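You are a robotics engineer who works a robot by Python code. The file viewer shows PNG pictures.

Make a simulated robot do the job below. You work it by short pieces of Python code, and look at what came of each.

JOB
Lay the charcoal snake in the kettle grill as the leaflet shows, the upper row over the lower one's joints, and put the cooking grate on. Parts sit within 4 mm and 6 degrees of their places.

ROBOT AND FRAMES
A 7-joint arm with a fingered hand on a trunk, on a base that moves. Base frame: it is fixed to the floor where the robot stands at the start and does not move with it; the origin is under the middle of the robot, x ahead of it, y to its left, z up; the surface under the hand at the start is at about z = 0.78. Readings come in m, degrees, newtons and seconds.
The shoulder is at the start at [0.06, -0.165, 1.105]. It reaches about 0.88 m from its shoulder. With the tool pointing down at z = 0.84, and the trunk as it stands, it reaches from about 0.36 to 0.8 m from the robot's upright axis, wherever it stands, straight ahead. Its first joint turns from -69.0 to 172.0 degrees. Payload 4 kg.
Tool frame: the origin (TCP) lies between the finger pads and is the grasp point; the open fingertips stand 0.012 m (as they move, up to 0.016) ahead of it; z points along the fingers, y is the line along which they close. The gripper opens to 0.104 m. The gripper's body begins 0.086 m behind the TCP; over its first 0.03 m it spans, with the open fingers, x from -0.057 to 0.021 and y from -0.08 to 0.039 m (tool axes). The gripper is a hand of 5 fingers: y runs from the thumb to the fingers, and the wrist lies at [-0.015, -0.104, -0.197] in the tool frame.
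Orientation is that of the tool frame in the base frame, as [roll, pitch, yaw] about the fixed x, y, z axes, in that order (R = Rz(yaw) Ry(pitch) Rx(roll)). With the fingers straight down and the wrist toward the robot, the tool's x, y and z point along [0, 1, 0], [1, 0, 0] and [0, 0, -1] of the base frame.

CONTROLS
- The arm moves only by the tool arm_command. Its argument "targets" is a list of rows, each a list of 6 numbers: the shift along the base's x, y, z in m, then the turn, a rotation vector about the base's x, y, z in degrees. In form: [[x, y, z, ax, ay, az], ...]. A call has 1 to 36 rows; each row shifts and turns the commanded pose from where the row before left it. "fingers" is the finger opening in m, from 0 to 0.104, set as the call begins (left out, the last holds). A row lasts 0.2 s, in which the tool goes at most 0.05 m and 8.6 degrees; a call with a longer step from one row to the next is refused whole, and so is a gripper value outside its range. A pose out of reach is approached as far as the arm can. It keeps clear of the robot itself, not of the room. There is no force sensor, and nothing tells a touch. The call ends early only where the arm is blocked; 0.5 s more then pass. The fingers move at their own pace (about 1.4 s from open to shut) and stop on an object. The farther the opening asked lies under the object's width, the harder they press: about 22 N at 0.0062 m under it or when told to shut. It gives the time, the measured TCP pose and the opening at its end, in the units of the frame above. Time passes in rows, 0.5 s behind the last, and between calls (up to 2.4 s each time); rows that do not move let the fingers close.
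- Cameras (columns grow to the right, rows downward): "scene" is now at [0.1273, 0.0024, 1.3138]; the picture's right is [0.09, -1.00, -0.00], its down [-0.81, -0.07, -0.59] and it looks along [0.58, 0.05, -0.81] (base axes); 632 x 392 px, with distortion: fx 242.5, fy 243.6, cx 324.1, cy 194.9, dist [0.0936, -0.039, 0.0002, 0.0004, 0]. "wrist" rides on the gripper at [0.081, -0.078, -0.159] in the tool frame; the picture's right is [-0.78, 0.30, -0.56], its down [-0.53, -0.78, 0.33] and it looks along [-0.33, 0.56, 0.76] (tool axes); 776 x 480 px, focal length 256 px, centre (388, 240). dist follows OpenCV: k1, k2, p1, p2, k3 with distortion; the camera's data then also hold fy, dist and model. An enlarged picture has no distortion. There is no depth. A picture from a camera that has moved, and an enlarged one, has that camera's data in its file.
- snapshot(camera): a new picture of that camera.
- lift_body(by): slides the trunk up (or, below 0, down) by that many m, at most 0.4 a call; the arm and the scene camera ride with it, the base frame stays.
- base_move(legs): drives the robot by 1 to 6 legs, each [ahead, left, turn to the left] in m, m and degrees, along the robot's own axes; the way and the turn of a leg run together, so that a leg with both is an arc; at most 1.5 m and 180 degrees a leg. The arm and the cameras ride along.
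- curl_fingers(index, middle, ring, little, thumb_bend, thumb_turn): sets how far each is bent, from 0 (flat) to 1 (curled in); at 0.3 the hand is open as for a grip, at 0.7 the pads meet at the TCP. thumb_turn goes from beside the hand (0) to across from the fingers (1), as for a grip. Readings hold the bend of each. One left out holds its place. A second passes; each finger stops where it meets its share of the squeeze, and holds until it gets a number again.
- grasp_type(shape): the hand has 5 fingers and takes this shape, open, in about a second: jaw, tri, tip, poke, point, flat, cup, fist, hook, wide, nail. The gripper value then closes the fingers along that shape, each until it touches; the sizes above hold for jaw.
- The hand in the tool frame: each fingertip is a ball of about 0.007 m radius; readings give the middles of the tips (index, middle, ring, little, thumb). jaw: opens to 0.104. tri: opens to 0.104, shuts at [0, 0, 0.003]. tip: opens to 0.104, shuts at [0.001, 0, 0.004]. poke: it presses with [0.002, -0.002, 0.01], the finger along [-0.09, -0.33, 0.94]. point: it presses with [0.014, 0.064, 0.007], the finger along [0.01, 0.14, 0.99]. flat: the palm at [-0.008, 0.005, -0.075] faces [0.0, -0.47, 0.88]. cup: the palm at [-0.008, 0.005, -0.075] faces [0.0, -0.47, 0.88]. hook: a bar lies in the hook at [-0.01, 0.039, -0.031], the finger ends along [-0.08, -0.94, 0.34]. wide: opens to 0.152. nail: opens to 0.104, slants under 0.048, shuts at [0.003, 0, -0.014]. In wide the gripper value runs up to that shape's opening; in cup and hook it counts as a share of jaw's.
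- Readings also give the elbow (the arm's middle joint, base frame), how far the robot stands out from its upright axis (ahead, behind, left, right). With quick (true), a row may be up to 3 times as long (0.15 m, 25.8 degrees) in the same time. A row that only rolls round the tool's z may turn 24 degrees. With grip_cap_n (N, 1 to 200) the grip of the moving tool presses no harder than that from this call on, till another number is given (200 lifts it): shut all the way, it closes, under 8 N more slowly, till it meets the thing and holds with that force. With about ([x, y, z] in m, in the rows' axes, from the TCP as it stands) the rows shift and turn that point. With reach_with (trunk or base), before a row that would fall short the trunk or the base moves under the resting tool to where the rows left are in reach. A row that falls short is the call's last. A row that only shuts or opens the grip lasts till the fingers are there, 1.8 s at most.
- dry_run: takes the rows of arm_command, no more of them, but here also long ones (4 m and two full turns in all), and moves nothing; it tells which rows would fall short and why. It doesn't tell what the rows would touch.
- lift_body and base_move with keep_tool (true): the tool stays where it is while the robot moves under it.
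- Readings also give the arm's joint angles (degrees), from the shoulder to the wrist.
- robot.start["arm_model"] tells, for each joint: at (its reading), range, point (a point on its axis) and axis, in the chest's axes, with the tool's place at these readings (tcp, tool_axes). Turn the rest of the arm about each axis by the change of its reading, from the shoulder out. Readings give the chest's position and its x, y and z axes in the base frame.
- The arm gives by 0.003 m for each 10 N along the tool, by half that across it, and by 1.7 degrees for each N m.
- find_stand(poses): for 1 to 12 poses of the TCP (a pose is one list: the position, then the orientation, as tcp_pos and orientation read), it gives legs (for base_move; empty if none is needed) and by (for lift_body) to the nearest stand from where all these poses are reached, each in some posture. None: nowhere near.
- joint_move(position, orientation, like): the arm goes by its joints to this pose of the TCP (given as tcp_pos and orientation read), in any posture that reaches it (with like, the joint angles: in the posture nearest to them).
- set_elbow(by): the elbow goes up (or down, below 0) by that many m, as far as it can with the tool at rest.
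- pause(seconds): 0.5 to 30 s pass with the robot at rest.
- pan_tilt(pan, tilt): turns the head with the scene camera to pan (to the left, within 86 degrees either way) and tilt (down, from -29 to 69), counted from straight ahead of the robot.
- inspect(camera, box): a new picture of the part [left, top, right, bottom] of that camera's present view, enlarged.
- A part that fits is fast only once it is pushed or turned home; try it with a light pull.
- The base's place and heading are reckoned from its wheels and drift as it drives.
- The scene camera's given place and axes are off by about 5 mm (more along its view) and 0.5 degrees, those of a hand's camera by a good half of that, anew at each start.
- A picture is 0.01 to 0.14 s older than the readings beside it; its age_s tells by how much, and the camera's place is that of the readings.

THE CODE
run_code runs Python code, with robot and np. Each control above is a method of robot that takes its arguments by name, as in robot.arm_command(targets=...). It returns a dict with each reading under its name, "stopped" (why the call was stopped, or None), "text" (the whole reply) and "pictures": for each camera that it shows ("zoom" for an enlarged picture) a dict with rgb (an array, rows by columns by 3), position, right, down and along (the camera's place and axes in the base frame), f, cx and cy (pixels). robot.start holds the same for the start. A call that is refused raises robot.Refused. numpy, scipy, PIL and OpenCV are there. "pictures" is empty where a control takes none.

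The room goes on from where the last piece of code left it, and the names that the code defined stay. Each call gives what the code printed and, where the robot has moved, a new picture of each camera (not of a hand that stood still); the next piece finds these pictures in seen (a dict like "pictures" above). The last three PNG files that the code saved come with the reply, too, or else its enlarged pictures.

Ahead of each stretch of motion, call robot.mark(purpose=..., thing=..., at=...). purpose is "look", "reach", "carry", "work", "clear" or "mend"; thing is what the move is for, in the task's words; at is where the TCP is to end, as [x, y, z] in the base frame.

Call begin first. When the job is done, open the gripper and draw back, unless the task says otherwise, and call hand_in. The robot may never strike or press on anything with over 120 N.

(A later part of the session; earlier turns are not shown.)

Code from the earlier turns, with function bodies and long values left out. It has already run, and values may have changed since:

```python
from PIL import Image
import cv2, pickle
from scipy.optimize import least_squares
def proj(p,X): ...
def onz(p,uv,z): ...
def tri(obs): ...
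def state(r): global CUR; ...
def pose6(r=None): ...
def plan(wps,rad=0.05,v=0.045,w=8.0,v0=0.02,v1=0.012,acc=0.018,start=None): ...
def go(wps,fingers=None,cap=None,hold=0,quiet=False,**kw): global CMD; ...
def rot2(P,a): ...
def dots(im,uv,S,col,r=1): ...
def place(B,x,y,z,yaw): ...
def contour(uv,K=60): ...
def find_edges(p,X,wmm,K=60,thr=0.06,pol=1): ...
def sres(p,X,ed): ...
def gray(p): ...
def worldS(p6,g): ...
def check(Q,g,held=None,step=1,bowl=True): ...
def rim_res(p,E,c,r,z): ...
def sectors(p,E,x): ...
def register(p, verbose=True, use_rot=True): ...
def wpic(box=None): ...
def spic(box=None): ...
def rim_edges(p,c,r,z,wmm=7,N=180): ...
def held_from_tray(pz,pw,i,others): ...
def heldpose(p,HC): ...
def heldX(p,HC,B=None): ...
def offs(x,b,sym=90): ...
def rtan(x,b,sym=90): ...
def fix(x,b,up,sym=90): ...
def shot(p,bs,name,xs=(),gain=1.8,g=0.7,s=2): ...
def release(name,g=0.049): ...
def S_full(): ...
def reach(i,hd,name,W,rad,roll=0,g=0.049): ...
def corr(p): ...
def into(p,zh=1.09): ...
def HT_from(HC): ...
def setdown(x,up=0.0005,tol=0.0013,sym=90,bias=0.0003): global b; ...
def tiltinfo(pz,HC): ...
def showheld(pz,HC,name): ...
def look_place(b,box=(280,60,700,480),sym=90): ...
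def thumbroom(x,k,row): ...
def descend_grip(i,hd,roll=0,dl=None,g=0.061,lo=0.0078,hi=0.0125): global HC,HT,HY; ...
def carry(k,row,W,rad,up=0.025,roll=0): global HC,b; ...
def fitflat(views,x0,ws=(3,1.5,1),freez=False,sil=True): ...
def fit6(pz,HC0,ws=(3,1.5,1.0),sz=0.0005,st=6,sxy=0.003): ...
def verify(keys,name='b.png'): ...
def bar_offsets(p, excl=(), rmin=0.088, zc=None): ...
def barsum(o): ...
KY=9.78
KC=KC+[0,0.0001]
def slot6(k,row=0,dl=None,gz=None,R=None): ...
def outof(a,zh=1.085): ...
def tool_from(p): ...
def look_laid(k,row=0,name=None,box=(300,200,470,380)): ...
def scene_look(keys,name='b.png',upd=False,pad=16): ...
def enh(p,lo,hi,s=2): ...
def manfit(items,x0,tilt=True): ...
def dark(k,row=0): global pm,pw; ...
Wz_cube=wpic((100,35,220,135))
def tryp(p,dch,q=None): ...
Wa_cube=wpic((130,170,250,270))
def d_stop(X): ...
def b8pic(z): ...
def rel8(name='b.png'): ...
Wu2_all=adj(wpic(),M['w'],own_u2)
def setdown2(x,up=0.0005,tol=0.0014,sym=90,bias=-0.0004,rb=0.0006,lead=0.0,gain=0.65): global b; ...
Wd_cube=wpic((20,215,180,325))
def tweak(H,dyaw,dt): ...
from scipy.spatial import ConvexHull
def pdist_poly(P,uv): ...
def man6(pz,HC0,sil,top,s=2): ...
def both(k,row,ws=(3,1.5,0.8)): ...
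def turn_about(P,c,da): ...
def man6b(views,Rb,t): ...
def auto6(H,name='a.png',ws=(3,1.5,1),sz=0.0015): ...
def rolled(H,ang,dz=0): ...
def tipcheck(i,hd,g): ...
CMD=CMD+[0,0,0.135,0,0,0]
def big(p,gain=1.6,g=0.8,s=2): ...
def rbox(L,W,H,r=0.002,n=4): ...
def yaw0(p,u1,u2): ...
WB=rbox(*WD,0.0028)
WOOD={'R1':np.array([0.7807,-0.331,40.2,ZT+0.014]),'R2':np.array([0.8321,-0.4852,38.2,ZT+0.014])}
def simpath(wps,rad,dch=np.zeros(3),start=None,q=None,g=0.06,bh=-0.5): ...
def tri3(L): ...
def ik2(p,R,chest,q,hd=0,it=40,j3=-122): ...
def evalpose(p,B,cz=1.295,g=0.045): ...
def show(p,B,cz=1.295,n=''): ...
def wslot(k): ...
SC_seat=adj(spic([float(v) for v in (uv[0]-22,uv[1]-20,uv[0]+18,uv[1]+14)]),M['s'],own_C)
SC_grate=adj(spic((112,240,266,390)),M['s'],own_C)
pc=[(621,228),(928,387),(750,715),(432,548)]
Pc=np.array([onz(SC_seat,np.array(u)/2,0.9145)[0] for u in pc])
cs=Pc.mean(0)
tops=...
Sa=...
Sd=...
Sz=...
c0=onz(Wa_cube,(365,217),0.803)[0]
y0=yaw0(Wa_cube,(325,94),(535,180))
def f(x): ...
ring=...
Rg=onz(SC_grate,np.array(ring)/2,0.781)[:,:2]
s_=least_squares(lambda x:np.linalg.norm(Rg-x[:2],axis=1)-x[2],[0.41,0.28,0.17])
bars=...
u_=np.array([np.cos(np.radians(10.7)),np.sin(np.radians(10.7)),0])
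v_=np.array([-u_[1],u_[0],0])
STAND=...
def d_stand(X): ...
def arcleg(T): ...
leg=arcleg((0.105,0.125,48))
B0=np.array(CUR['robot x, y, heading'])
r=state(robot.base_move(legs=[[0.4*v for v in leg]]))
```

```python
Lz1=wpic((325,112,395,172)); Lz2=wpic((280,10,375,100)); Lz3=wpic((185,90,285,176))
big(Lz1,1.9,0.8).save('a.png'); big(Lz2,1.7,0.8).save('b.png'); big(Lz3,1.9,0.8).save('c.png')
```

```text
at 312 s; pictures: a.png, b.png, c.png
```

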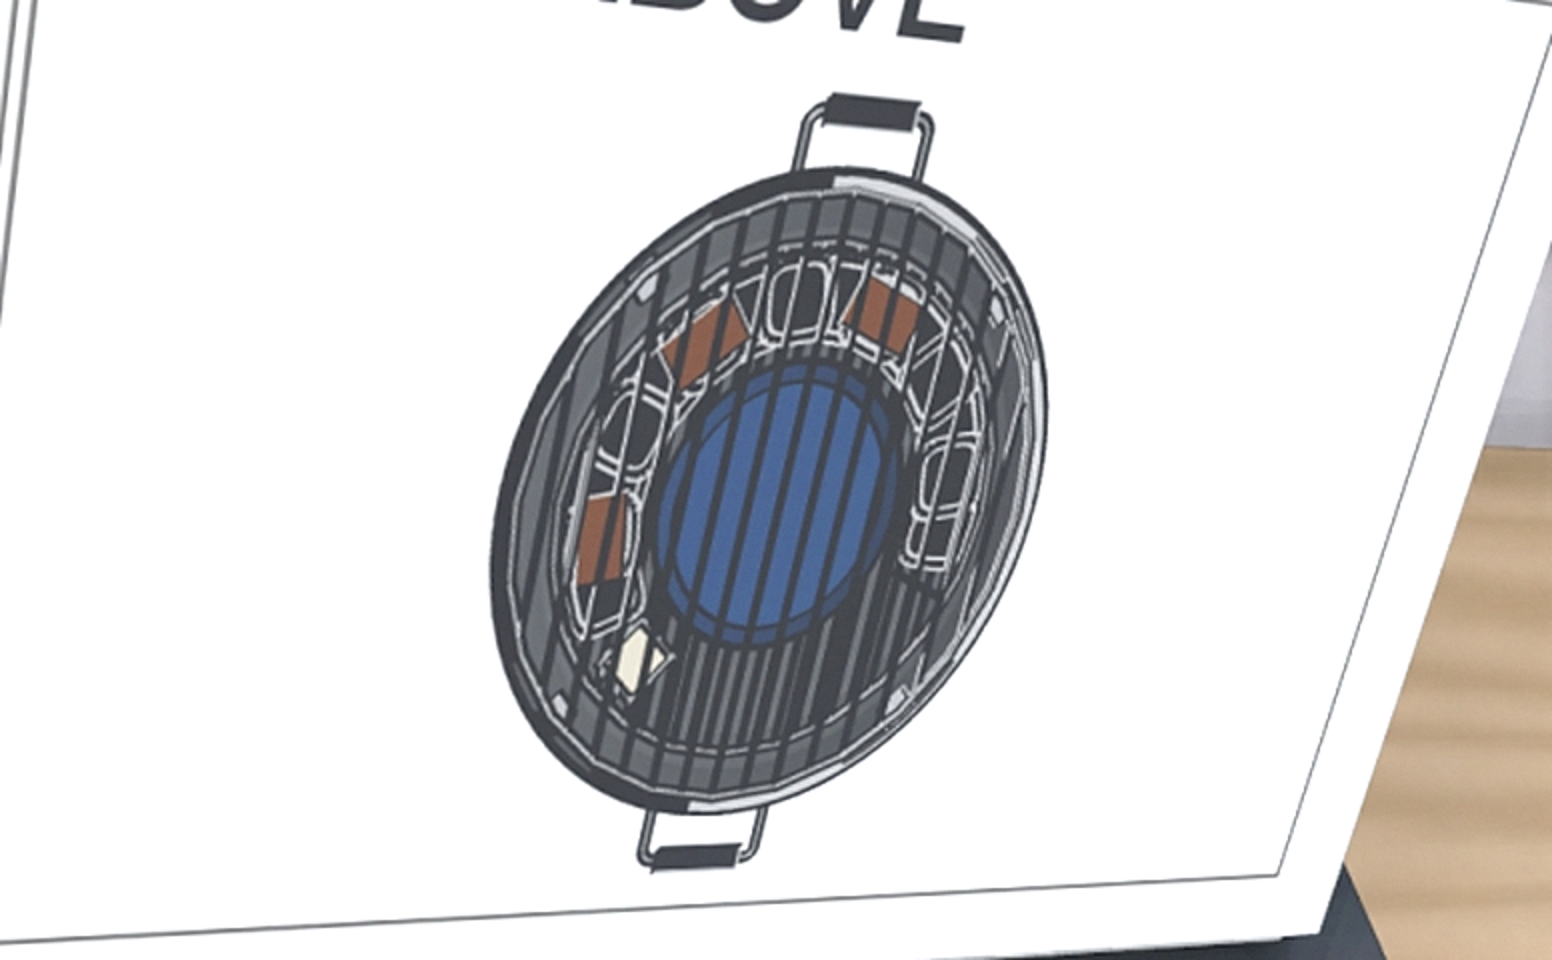

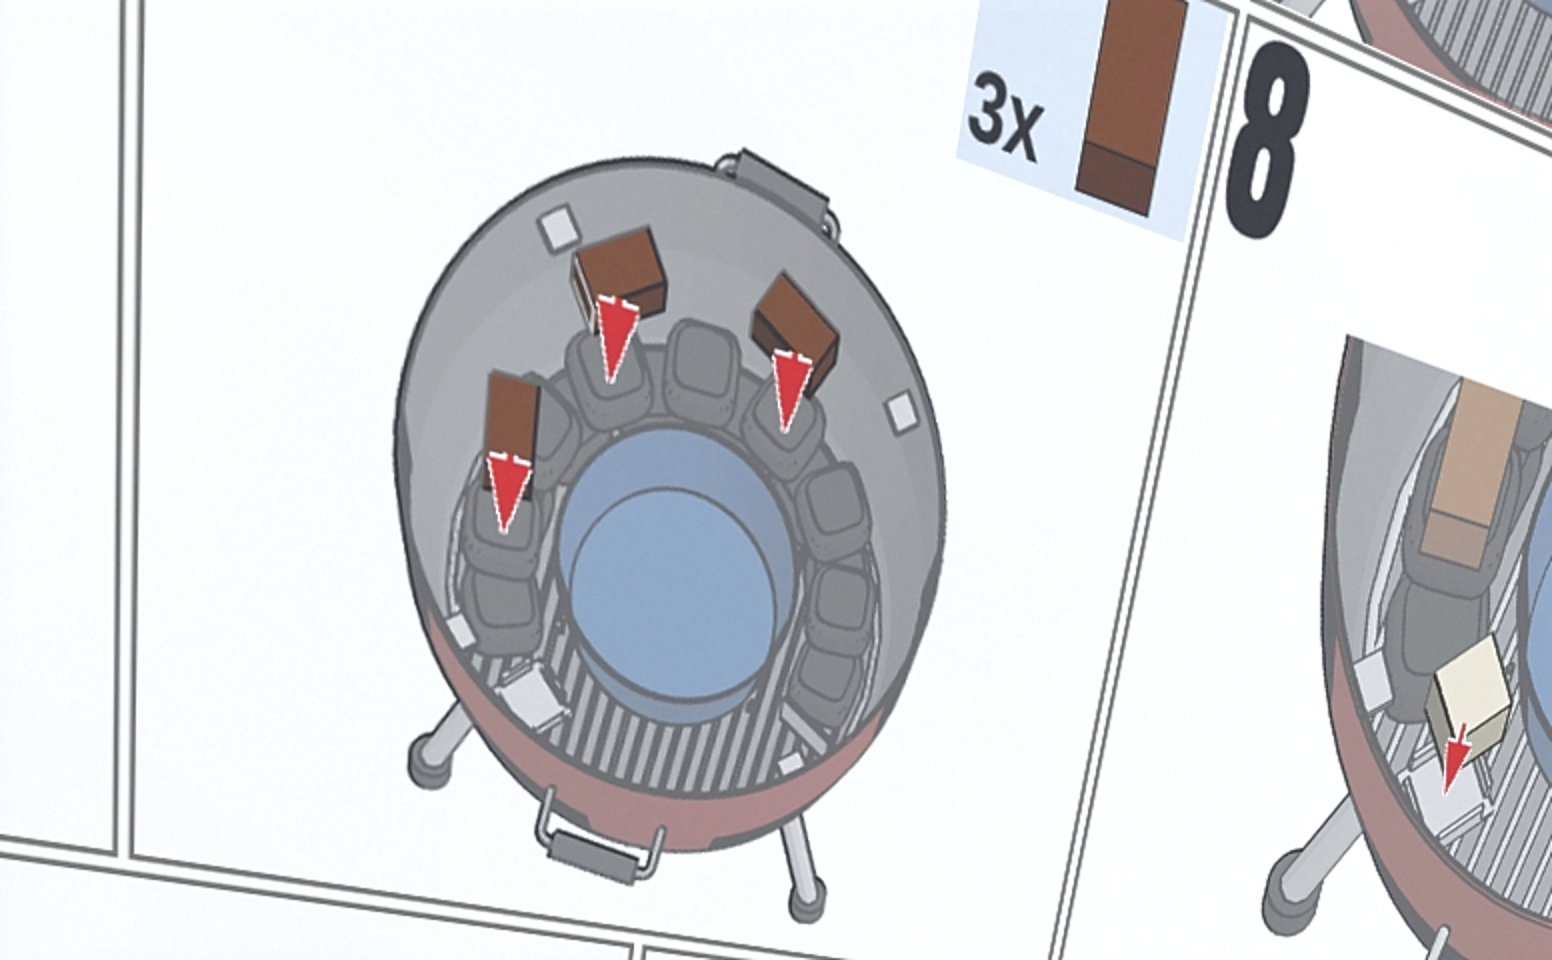

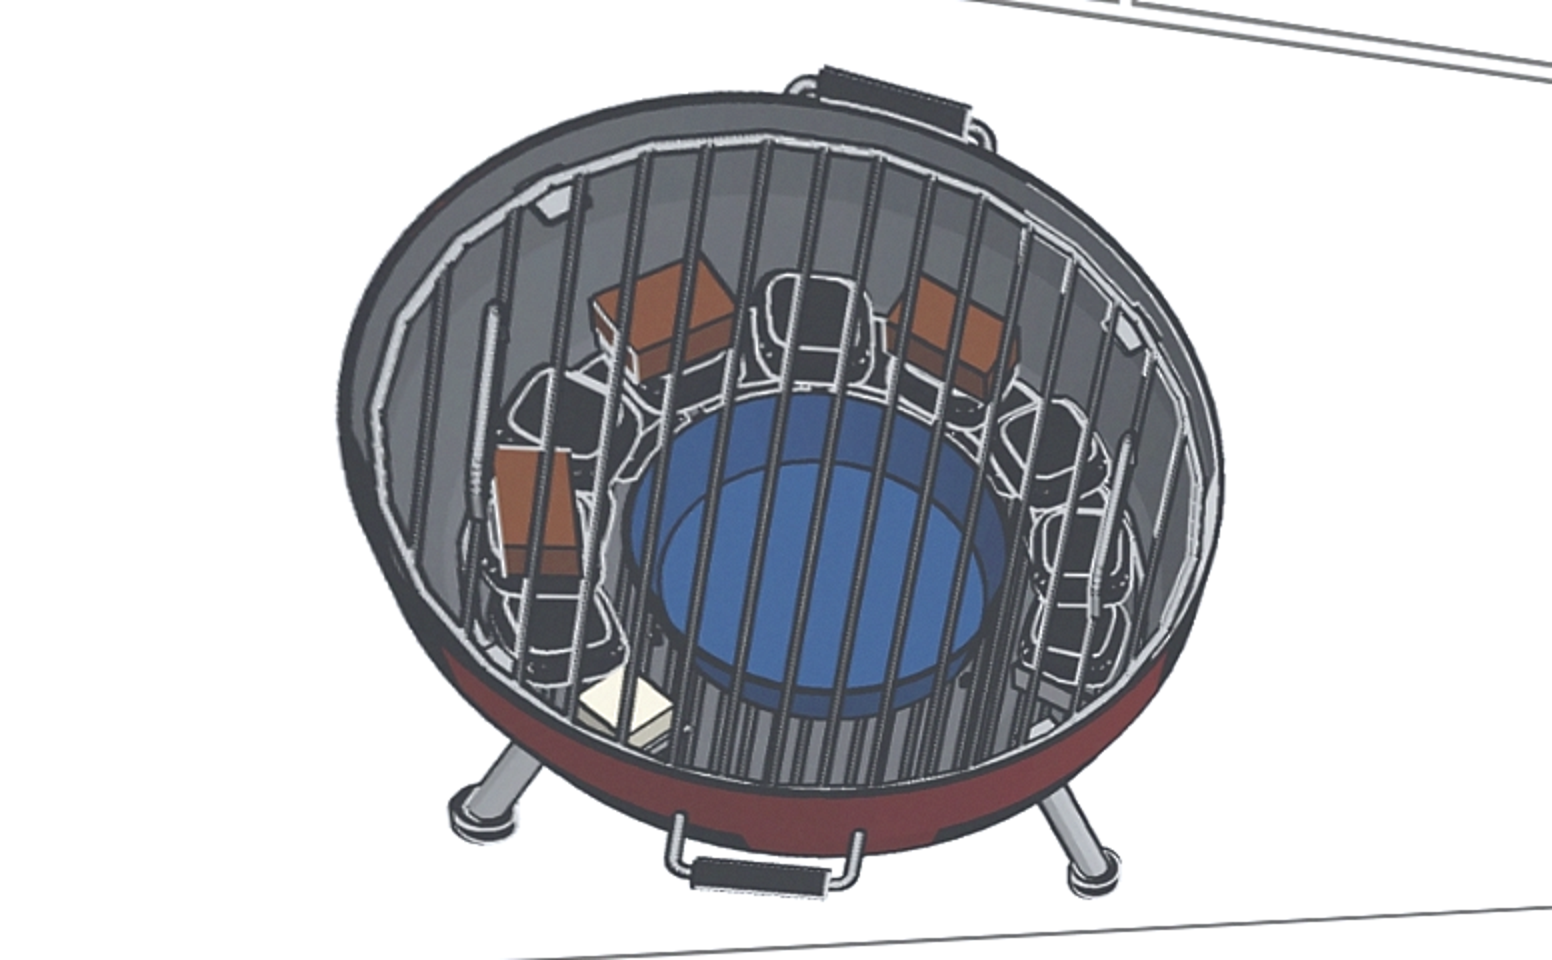

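```python
leg=arcleg((0.105,0.125,48)); r=state(robot.base_move(legs=[leg])); print(r['stopped'],r['robot x, y, heading'],pose6(),r['chest position'])
def resync():
    global CMD
    CMD=pose6()-np.array([-0.0005,0.001,-0.002,0,0,0]); CMD[4:]=0
resync()
Wl=wpic(); im=np.array(big(Wl,1.5)); dots(im,contour(proj(Wl,place(WB,*WOOD['L'][[0,1,3,2]])),30)[0],2,(0,255,0),2); dots(im,proj(Wl,STAND[:342:3]),2,(255,0,0),1); Image.fromarray(im).save('a.png')
```

```text
None [0.1085, 0.1278, 47.7] [  0.6521   0.3407   1.1079 -10.3995   0.3     -0.1   ] [0.1108, 0.1307, 1.295]
at 315 s; pictures: scene, wrist, a.png
```

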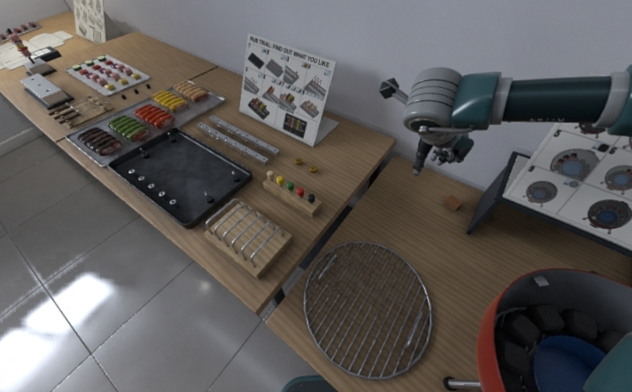

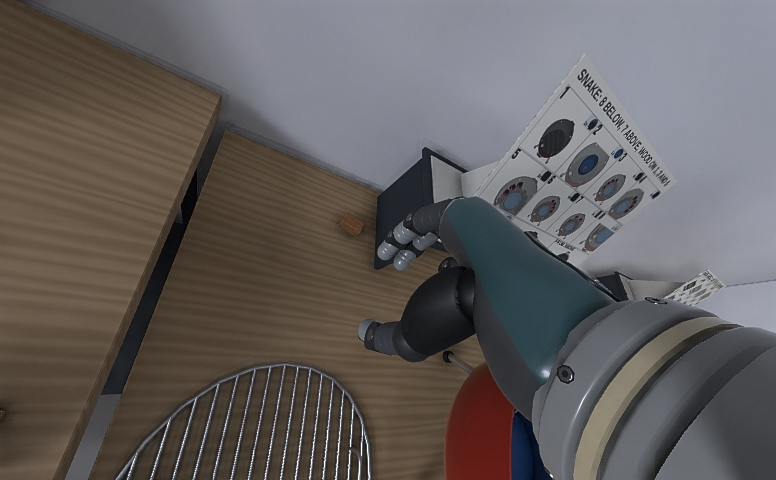

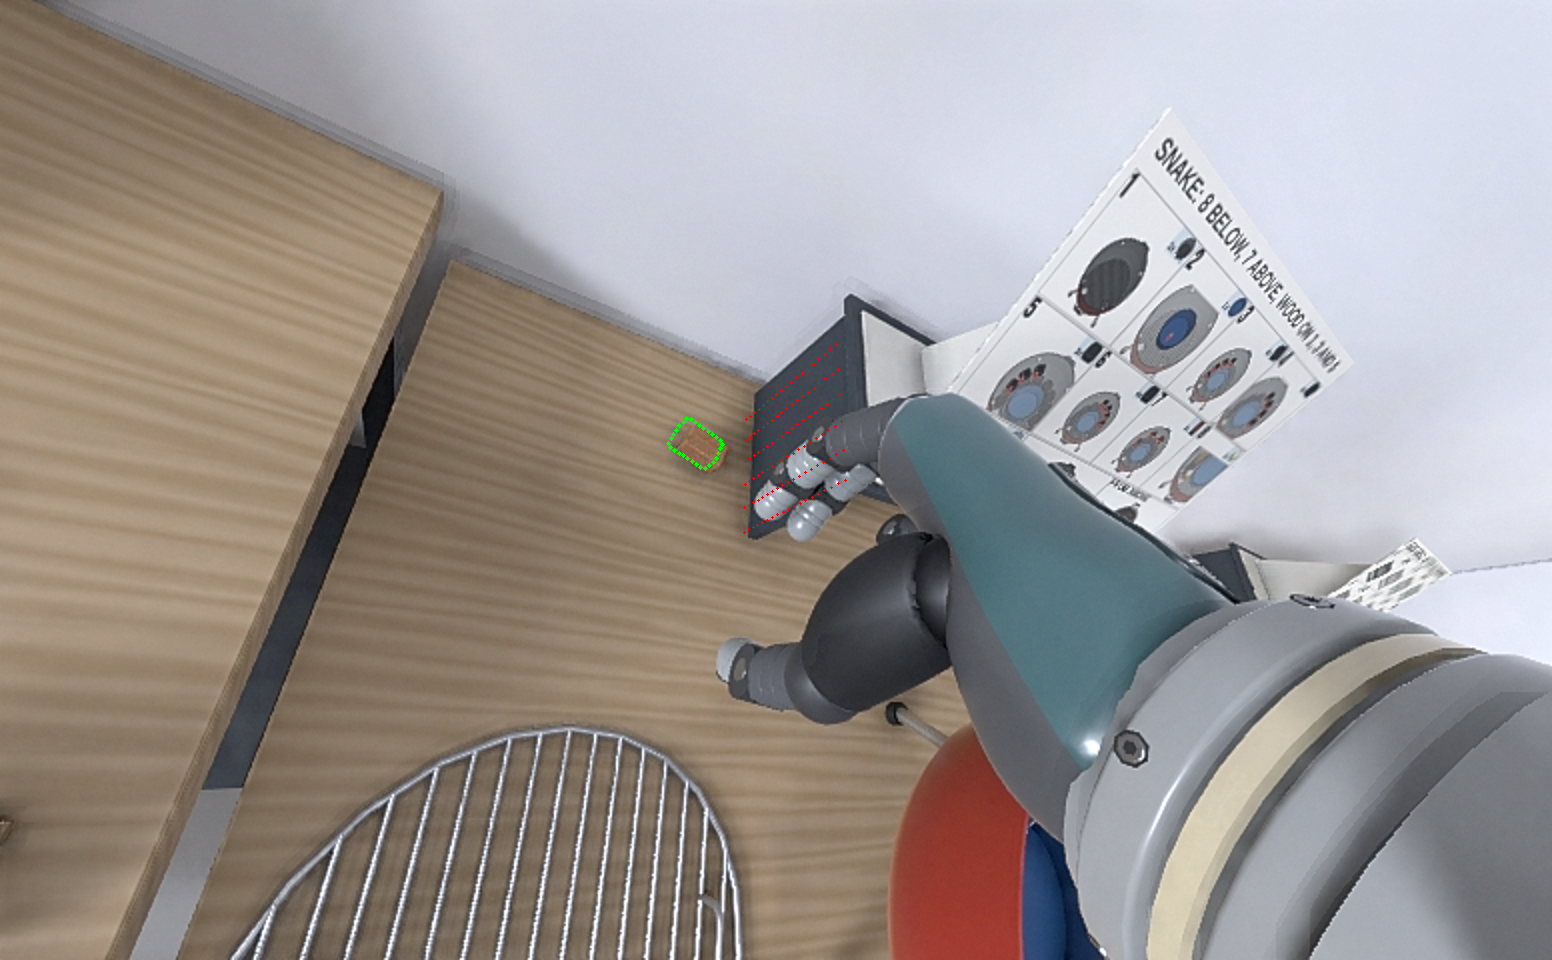

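```python
_gray0=gray
def gray(p): return p['_G'] if '_G' in p else _gray0(p)
def woodpic(p):
    I=cv2.GaussianBlur(p['rgb'].astype(np.float32),(0,0),0.8); q=dict(p); q['_G']=np.clip(np.log((I[...,0]+3)/(I[...,1]+3)),0,0.45).astype(np.float32); return q
def fitbox(views,x0,Bx,ws=(4,2,1),sz=0.0,thr=0.025,pol=-1,conv=woodpic):
    x=np.array(x0,float); z0=x[3]; views=[conv(p) for p in views]; X=lambda x:place(Bx,x[0],x[1],x[3],x[2])
    for w in ws:
        es=[find_edges(p,X(x),w,K=90,thr=thr,pol=pol) for p in views]
        def f(x):
            e=np.concatenate([sres(p,X(x),a) for p,a in zip(views,es)])/0.3
            return np.r_[np.sign(e)*np.sqrt(np.log1p(e*e)),(x[3]-z0)/max(sz,1e-5)]
        s_=least_squares(f,x,x_scale=[.001,.001,2,.001]); x=s_.x
    print('  box fit n',[len(a[0]) for a in es],'rms %.2f'%np.sqrt(np.mean(s_.fun[:-1]**2)),np.round((x-x0)*[1e3,1e3,1,1e3],1)); return x
def boxof(X,pad=10,cam='w'):
    p=wpic() if cam=='w' else spic(); uv=proj(p,X); lo=np.maximum(uv.min(0)-pad,0); hi=np.minimum(uv.max(0)+pad,[p['rgb'].shape[1],p['rgb'].shape[0]]); return [float(v) for v in (*lo,*hi)]
def drawX(p,Xs,name,gain=1.6,g=0.75,s=2):
    im=np.array(big(p,gain,g,s))
    for X,col in zip(Xs,((0,255,0),(255,0,0),(0,200,255))): dots(im,contour(proj(p,X),70)[0],s,col,2)
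    Image.fromarray(im).save(name)
WX=lambda x:place(WB,x[0],x[1],x[3],x[2])
pz=wpic(boxof(WX(WOOD['L']),16)); xL=fitbox([pz],WOOD['L'],WB,ws=(8,4,2,1)); drawX(pz,[WX(xL)],'a.png')
dL=np.r_[xL[:2]-WOOD['L'][:2],0]; STAND0=STAND.copy(); STAND=STAND0+dL
def check2(Q,g,held=None):
    ok=check(Q,g,held); ds=min((d_stand(X)-r_).min() for X,r_ in (worldS(p,g) for p in Q)); print('   stand %.0f'%(ds*1e3)); return ok and ds>0.008
hd=xL[2]-90; p=np.r_[xL[:2],xL[3]+0.006,hd,0,0]-[-0.0005,0.001,-0.0015,0,0,0]
W=[np.r_[p[:2]+[-0.04,0.015],0.92,hd,0,0],p+[0,0,0.04,0,0,0]]
ok=check2(plan(W+[p],start=CMD,rad=[0.08,0.001]),0.047); print(ok)
if ok:
    go(W,rad=0.08,v0=0.02,v1=0.012)
    pz=wpic(boxof(WX(xL),22)); xL=fitbox([pz],xL,WB,ws=(5,3,1.5),sz=0.001); drawX(pz,[WX(xL)],'b.png')
```

```text
box fit n [40] rms 0.51 [-1.2  0.3 -0.  -0. ]
rows 12 ik 0 hand 201 arm 73 held 1000 bowl 310 | every row is in reach | q [  67.   39. -112.   38. -119.   41.  -92.]
   stand 9
True
at [  0.8933   0.276    0.8363 -10.3995   0.3     -0.1   ] err mm [-1.6  0.7 -3.2] [-0.1  0.3 -0.1] gap 0.0471 q [76.5, 43.4, -122.2, 49.4, -118.0, 43.3, -86.0] elb [0.5982, 0.0957, 1.2221] t 317.5
  box fit n [40] rms 0.62 [-0.2 -0.  -0.  -0.2]
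at 318 s; pictures: scene, wrist, a.png, b.png
```

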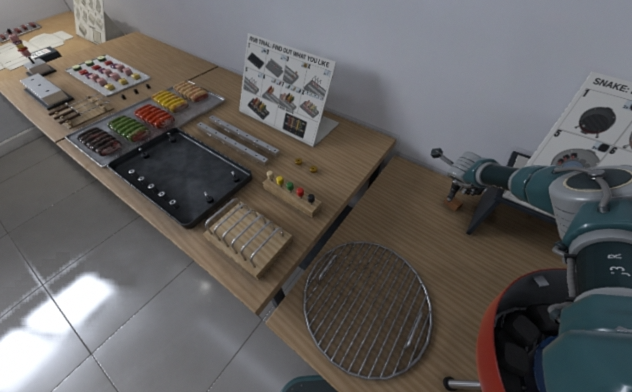

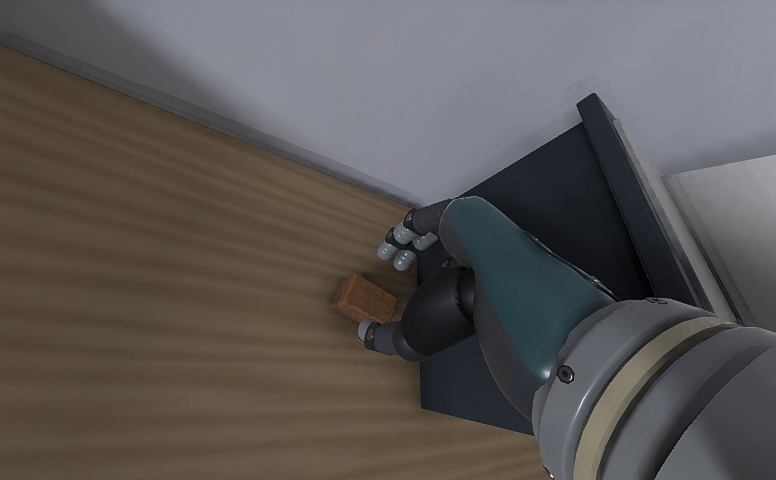

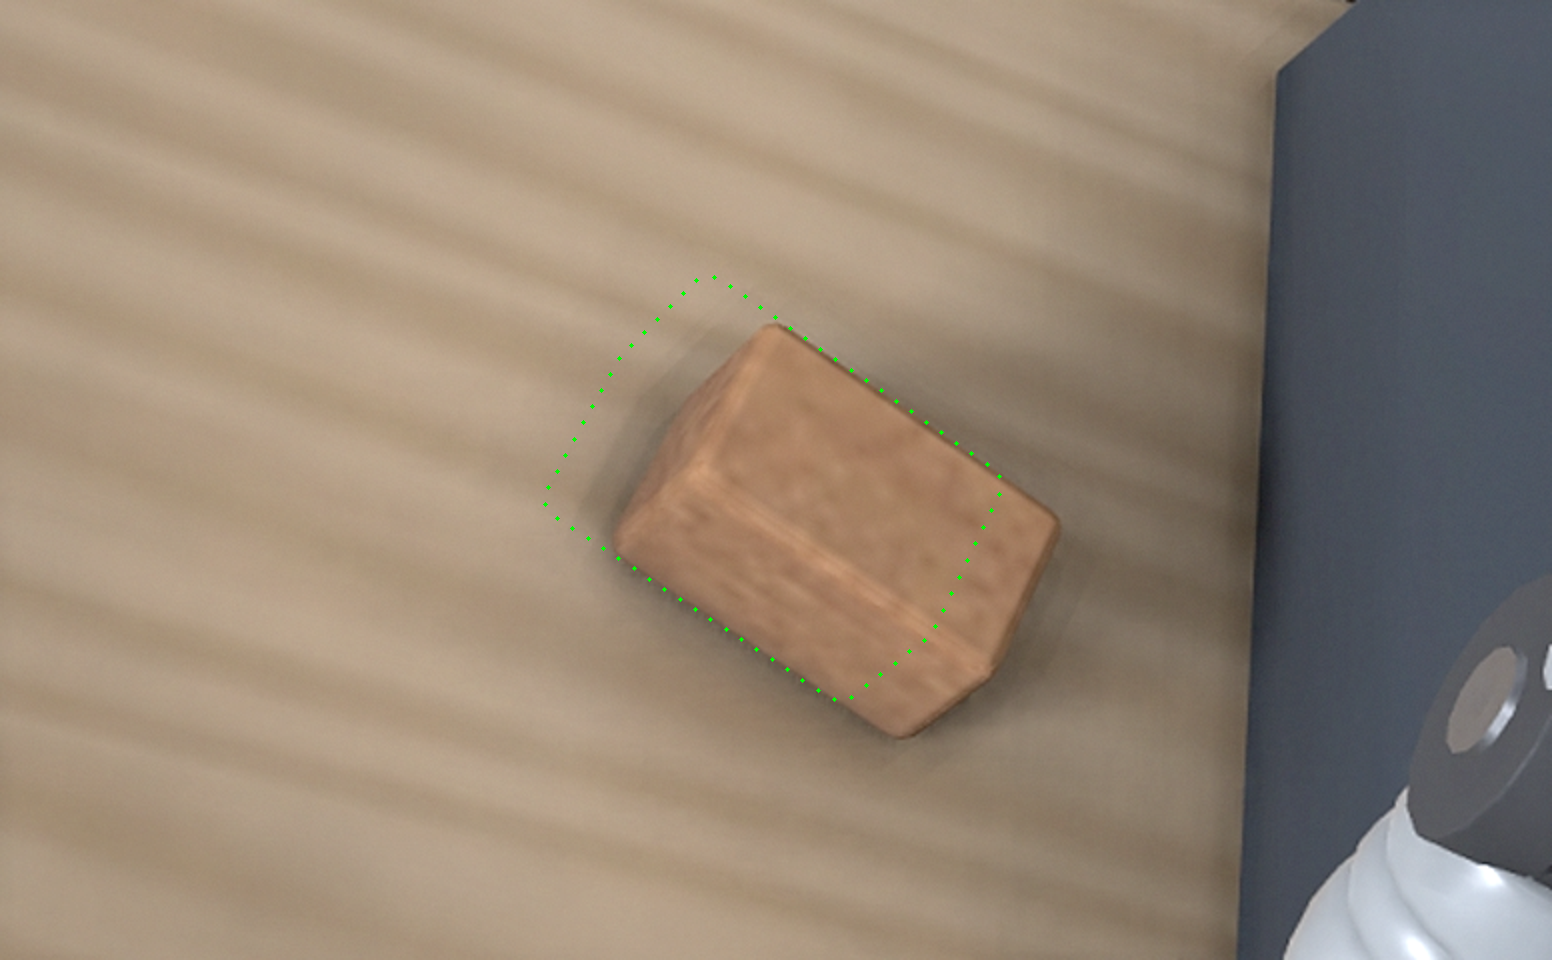

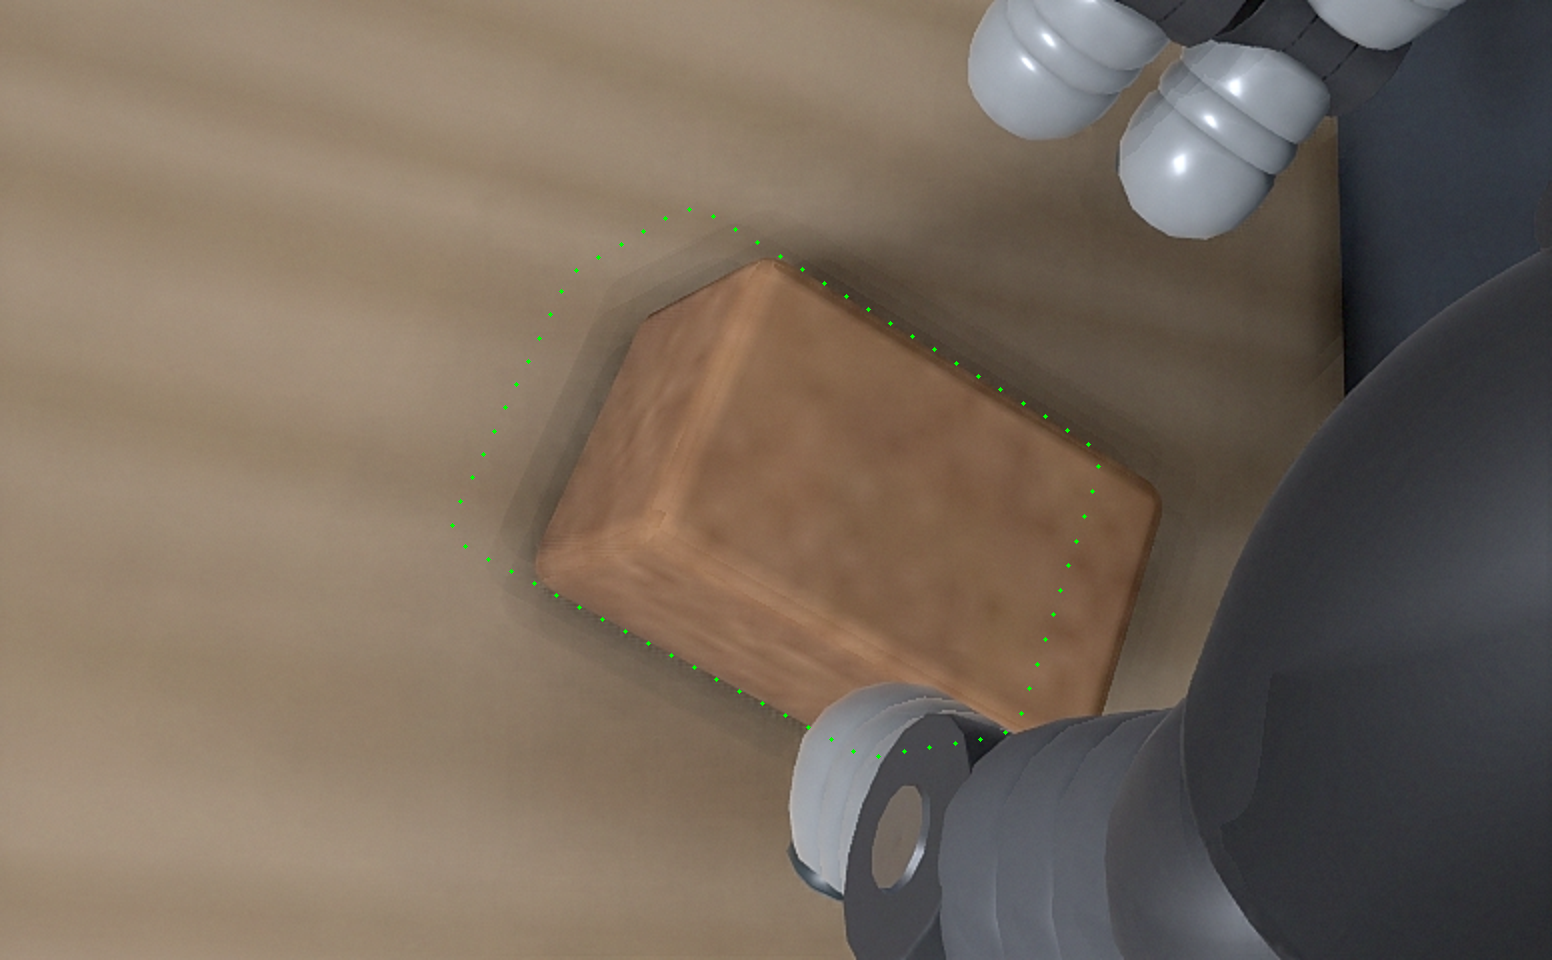

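```python
def blobinit(p,x0,Bx,thr=0.24):
    G=woodpic(p)['_G']; I=p['rgb'].astype(float); m=((G>thr)&(np.log((I[...,0]+3)/(I[...,1]+3))<0.6)).astype(np.uint8); m=cv2.morphologyEx(m,cv2.MORPH_OPEN,np.ones((5,5)))
    n,lab,st,cen=cv2.connectedComponentsWithStats(m); j=1+np.argmax(st[1:,4]); x=np.array(x0,float)
    for _ in range(3):
        mk=np.zeros_like(m); uv=proj(p,place(Bx,x[0],x[1],x[3],x[2])); cv2.fillConvexPoly(mk,np.round(uv[ConvexHull(uv).vertices]).astype(np.int32),1); yy,xx=np.nonzero(mk)
        x[:2]+=(onz(p,cen[j],x[3])-onz(p,(xx.mean(),yy.mean()),x[3]))[0,:2]
    return x
xL=fitbox([pz],blobinit(pz,xL,WB),WB,ws=(4,2,1),sz=0.001); print(xL); drawX(pz,[WX(xL)],'b.png')
dL=np.r_[xL[:2]-WOOD['L'][:2],0]; STAND=STAND0+dL; print(dL)
p=np.r_[xL[:2],xL[3]+0.006,xL[2]-90,0,0]
for off in (0,0.003): print(check2(plan([p+np.r_[rot2(np.array([0,off]),p[3]),0,0,0,0]],start=CMD),0.045))
pw=wpic(); im=np.array(big(pw,1.6)); dots(im,proj(pw,STAND[:380]),2,(255,0,0),2); Image.fromarray(im).save('a.png')
```

```text
box fit n [74] rms 0.27 [-1.1 -2.1 -0.  -1.5]
[ 0.8932  0.2673 79.6061  0.7903]
[-0.0025 -0.0088  0.    ]
rows 3 ik 0 hand 198 arm 72 held 1000 bowl 302 | every row is in reach | q [  67.   40. -115.   40. -118.   40.  -90.]
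   stand 12
True
rows 3 ik 0 hand 201 arm 73 held 1000 bowl 305 | every row is in reach | q [  67.   40. -115.   39. -118.   40.  -90.]
   stand 15
True
at 318 s; pictures: scene, wrist, b.png, a.png
```

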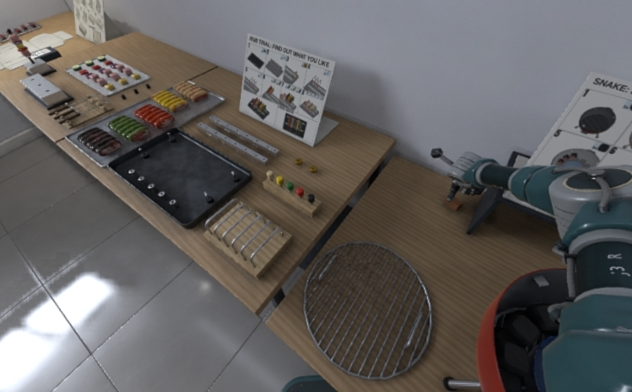

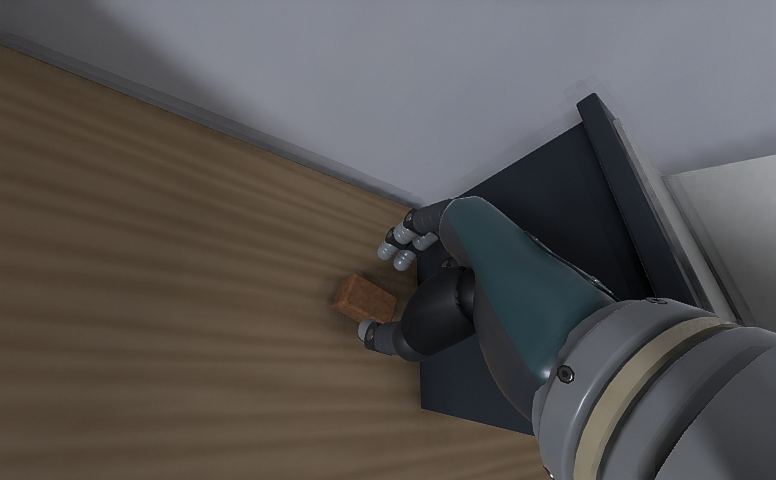

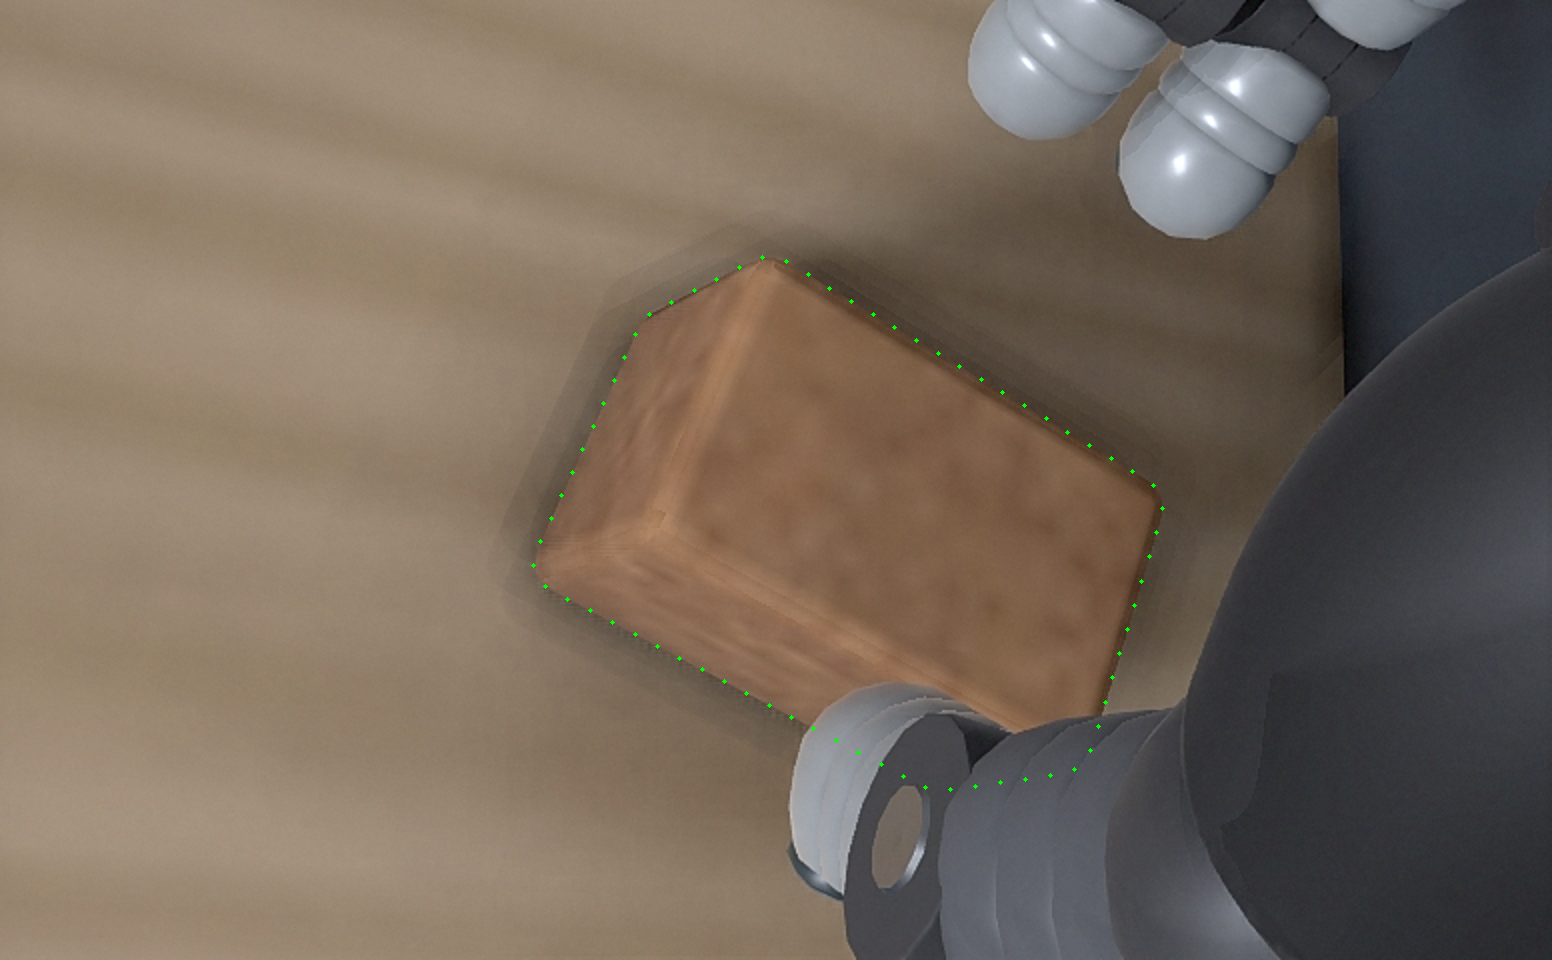

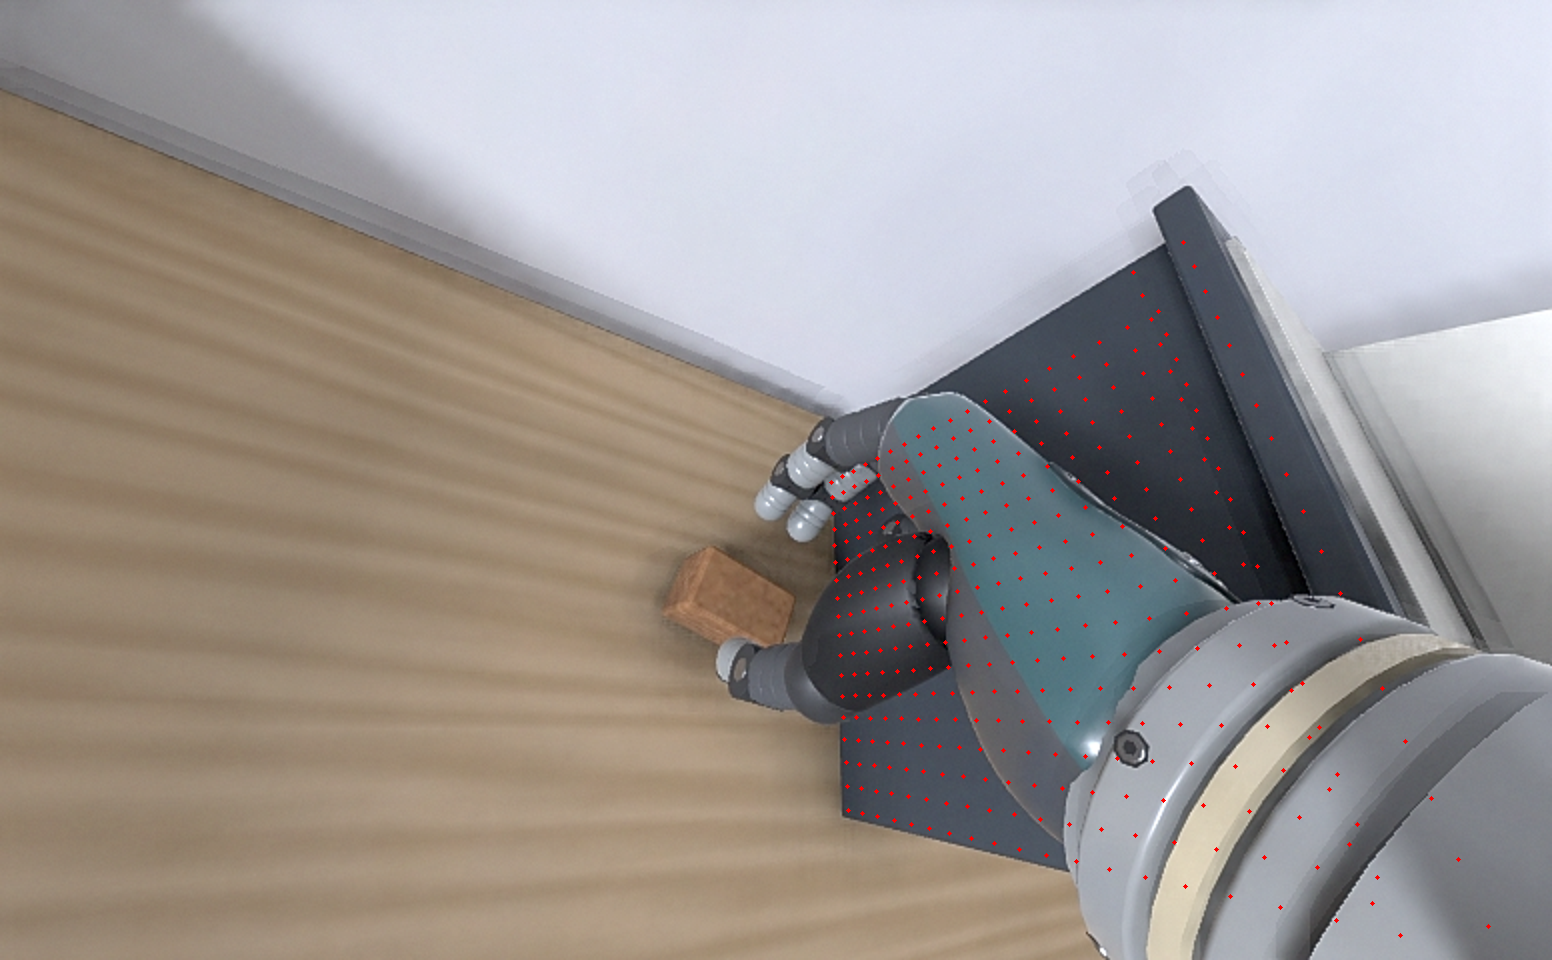

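```python
import inspect as _i, time
import dis
pw=robot.snapshot(camera='wrist'); ps=robot.snapshot(camera='scene')
from PIL import Image
Image.fromarray(pw['pictures']['wrist']['rgb']).save('a.png')
Image.fromarray(ps['pictures']['scene']['rgb']).resize((1264,784)).save('b.png')
print(pw['text'])
```

```text
taken
at 318 s; pictures: a.png, b.png
```

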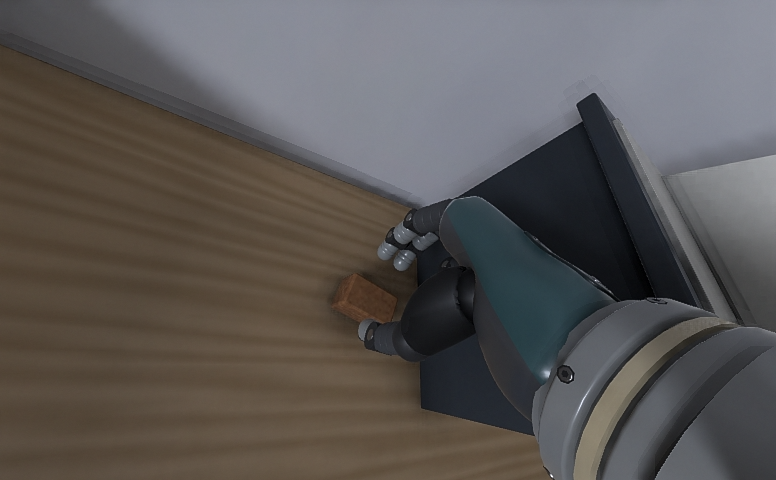

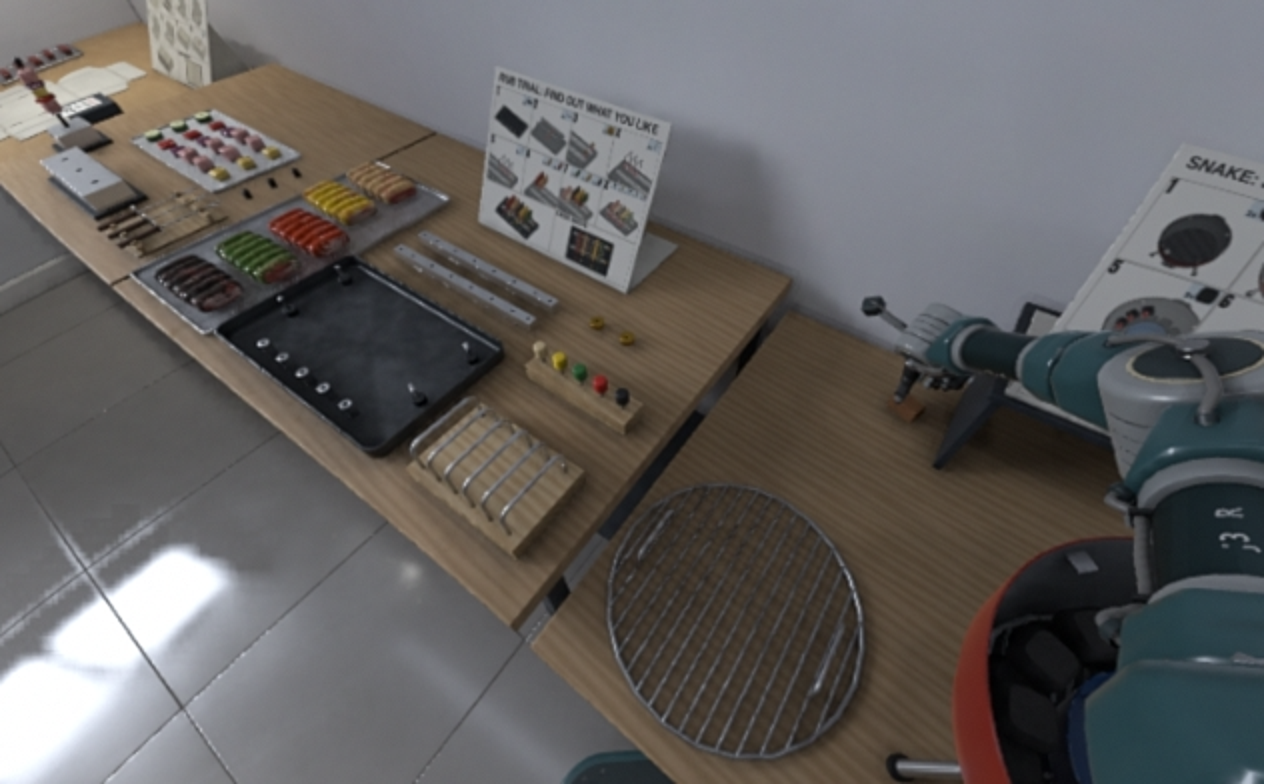

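```python
print(pose6(CUR), CMD, CUR['joint angles'])
dis.dis(corr)
p=np.r_[xL[0]+0.0005,xL[1]+0.003,xL[3]+0.006,-10.4,0,0]
print(p, corr(p))
```

```text
[  0.8933   0.276    0.8363 -10.3995   0.3     -0.1   ] [  0.8949   0.2753   0.8395 -10.3395   0.       0.    ] [76.5, 43.4, -122.2, 49.4, -118.0, 43.3, -86.0]
 21           RESUME                   0

 22           LOAD_GLOBAL              1 (pose6 + NULL)
              CALL                     0
              LOAD_GLOBAL              2 (CMD)
              BINARY_OP               10 (-)
              STORE_FAST               1 (e)
              LOAD_GLOBAL              4 (np)
              LOAD_ATTR                7 (array + NULL|self)
              BUILD_LIST               0
              LOAD_CONST               1 ((0.001, 0.0007, -0.001))
              LIST_EXTEND              1
              CALL                     1
              STORE_FAST               2 (m)
              LOAD_GLOBAL              4 (np)
              LOAD_ATTR                7 (array + NULL|self)
              LOAD_FAST                0 (p)
              LOAD_GLOBAL              8 (float)
              CALL                     2
              STORE_FAST_LOAD_FAST    51 (d, d)
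              LOAD_CONST               0 (None)
              LOAD_CONST               2 (3)
              COPY                     3
              COPY                     3
              COPY                     3
              BINARY_SLICE
              LOAD_FAST                2 (m)
              LOAD_CONST               3 (0.4)
              LOAD_FAST                1 (e)
              LOAD_CONST               0 (None)
              LOAD_CONST               2 (3)
              BINARY_SLICE
              LOAD_FAST                2 (m)
              BINARY_OP               10 (-)
              BINARY_OP                5 (*)
              BINARY_OP                0 (+)
              BINARY_OP               23 (-=)
              SWAP                     4
              SWAP                     3
              SWAP                     2
              STORE_SLICE
              LOAD_FAST                3 (d)
              RETURN_VALUE
[  0.8937   0.2703   0.7963 -10.4      0.       0.    ] [  0.8938   0.2696   0.7982 -10.4      0.       0.    ]
at 318 s; pictures: none, as the robot has not moved
```

```python
pc=np.r_[0.8950,0.2697,0.7992,-10.4,0,0]
Q=plan([pc],start=CMD) if False else None
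r=go([CMD+[0,-0.004,-0.012,0,0,0],pc],rad=0.01,v=0.03,v1=0.012)
print(pose6(CUR),CUR['fingertips'])
pz=wpic((280,220,480,380))
Image.fromarray(pz['rgb']).save('a.png')
```

```text
at [  0.8935   0.2682   0.7963 -10.3995   0.3     -0.1   ] err mm [-1.5 -1.5 -2.9] [ 0.   0.3 -0.1] gap 0.0471 q [70.4, 39.9, -121.4, 41.5, -116.5, 38.7, -86.9] elb [0.5874, 0.1119, 1.1931] t 318.7
[  0.8935   0.2682   0.7963 -10.3995   0.3     -0.1   ] [[0.0091, 0.0312, 0.0043], [-0.0082, 0.0314, 0.0039], [-0.0248, -0.0072, -0.0553], [-0.0358, -0.0078, -0.0623], [-0.0001, -0.0319, 0.003]]
at 319 s; pictures: scene, wrist, a.png
```

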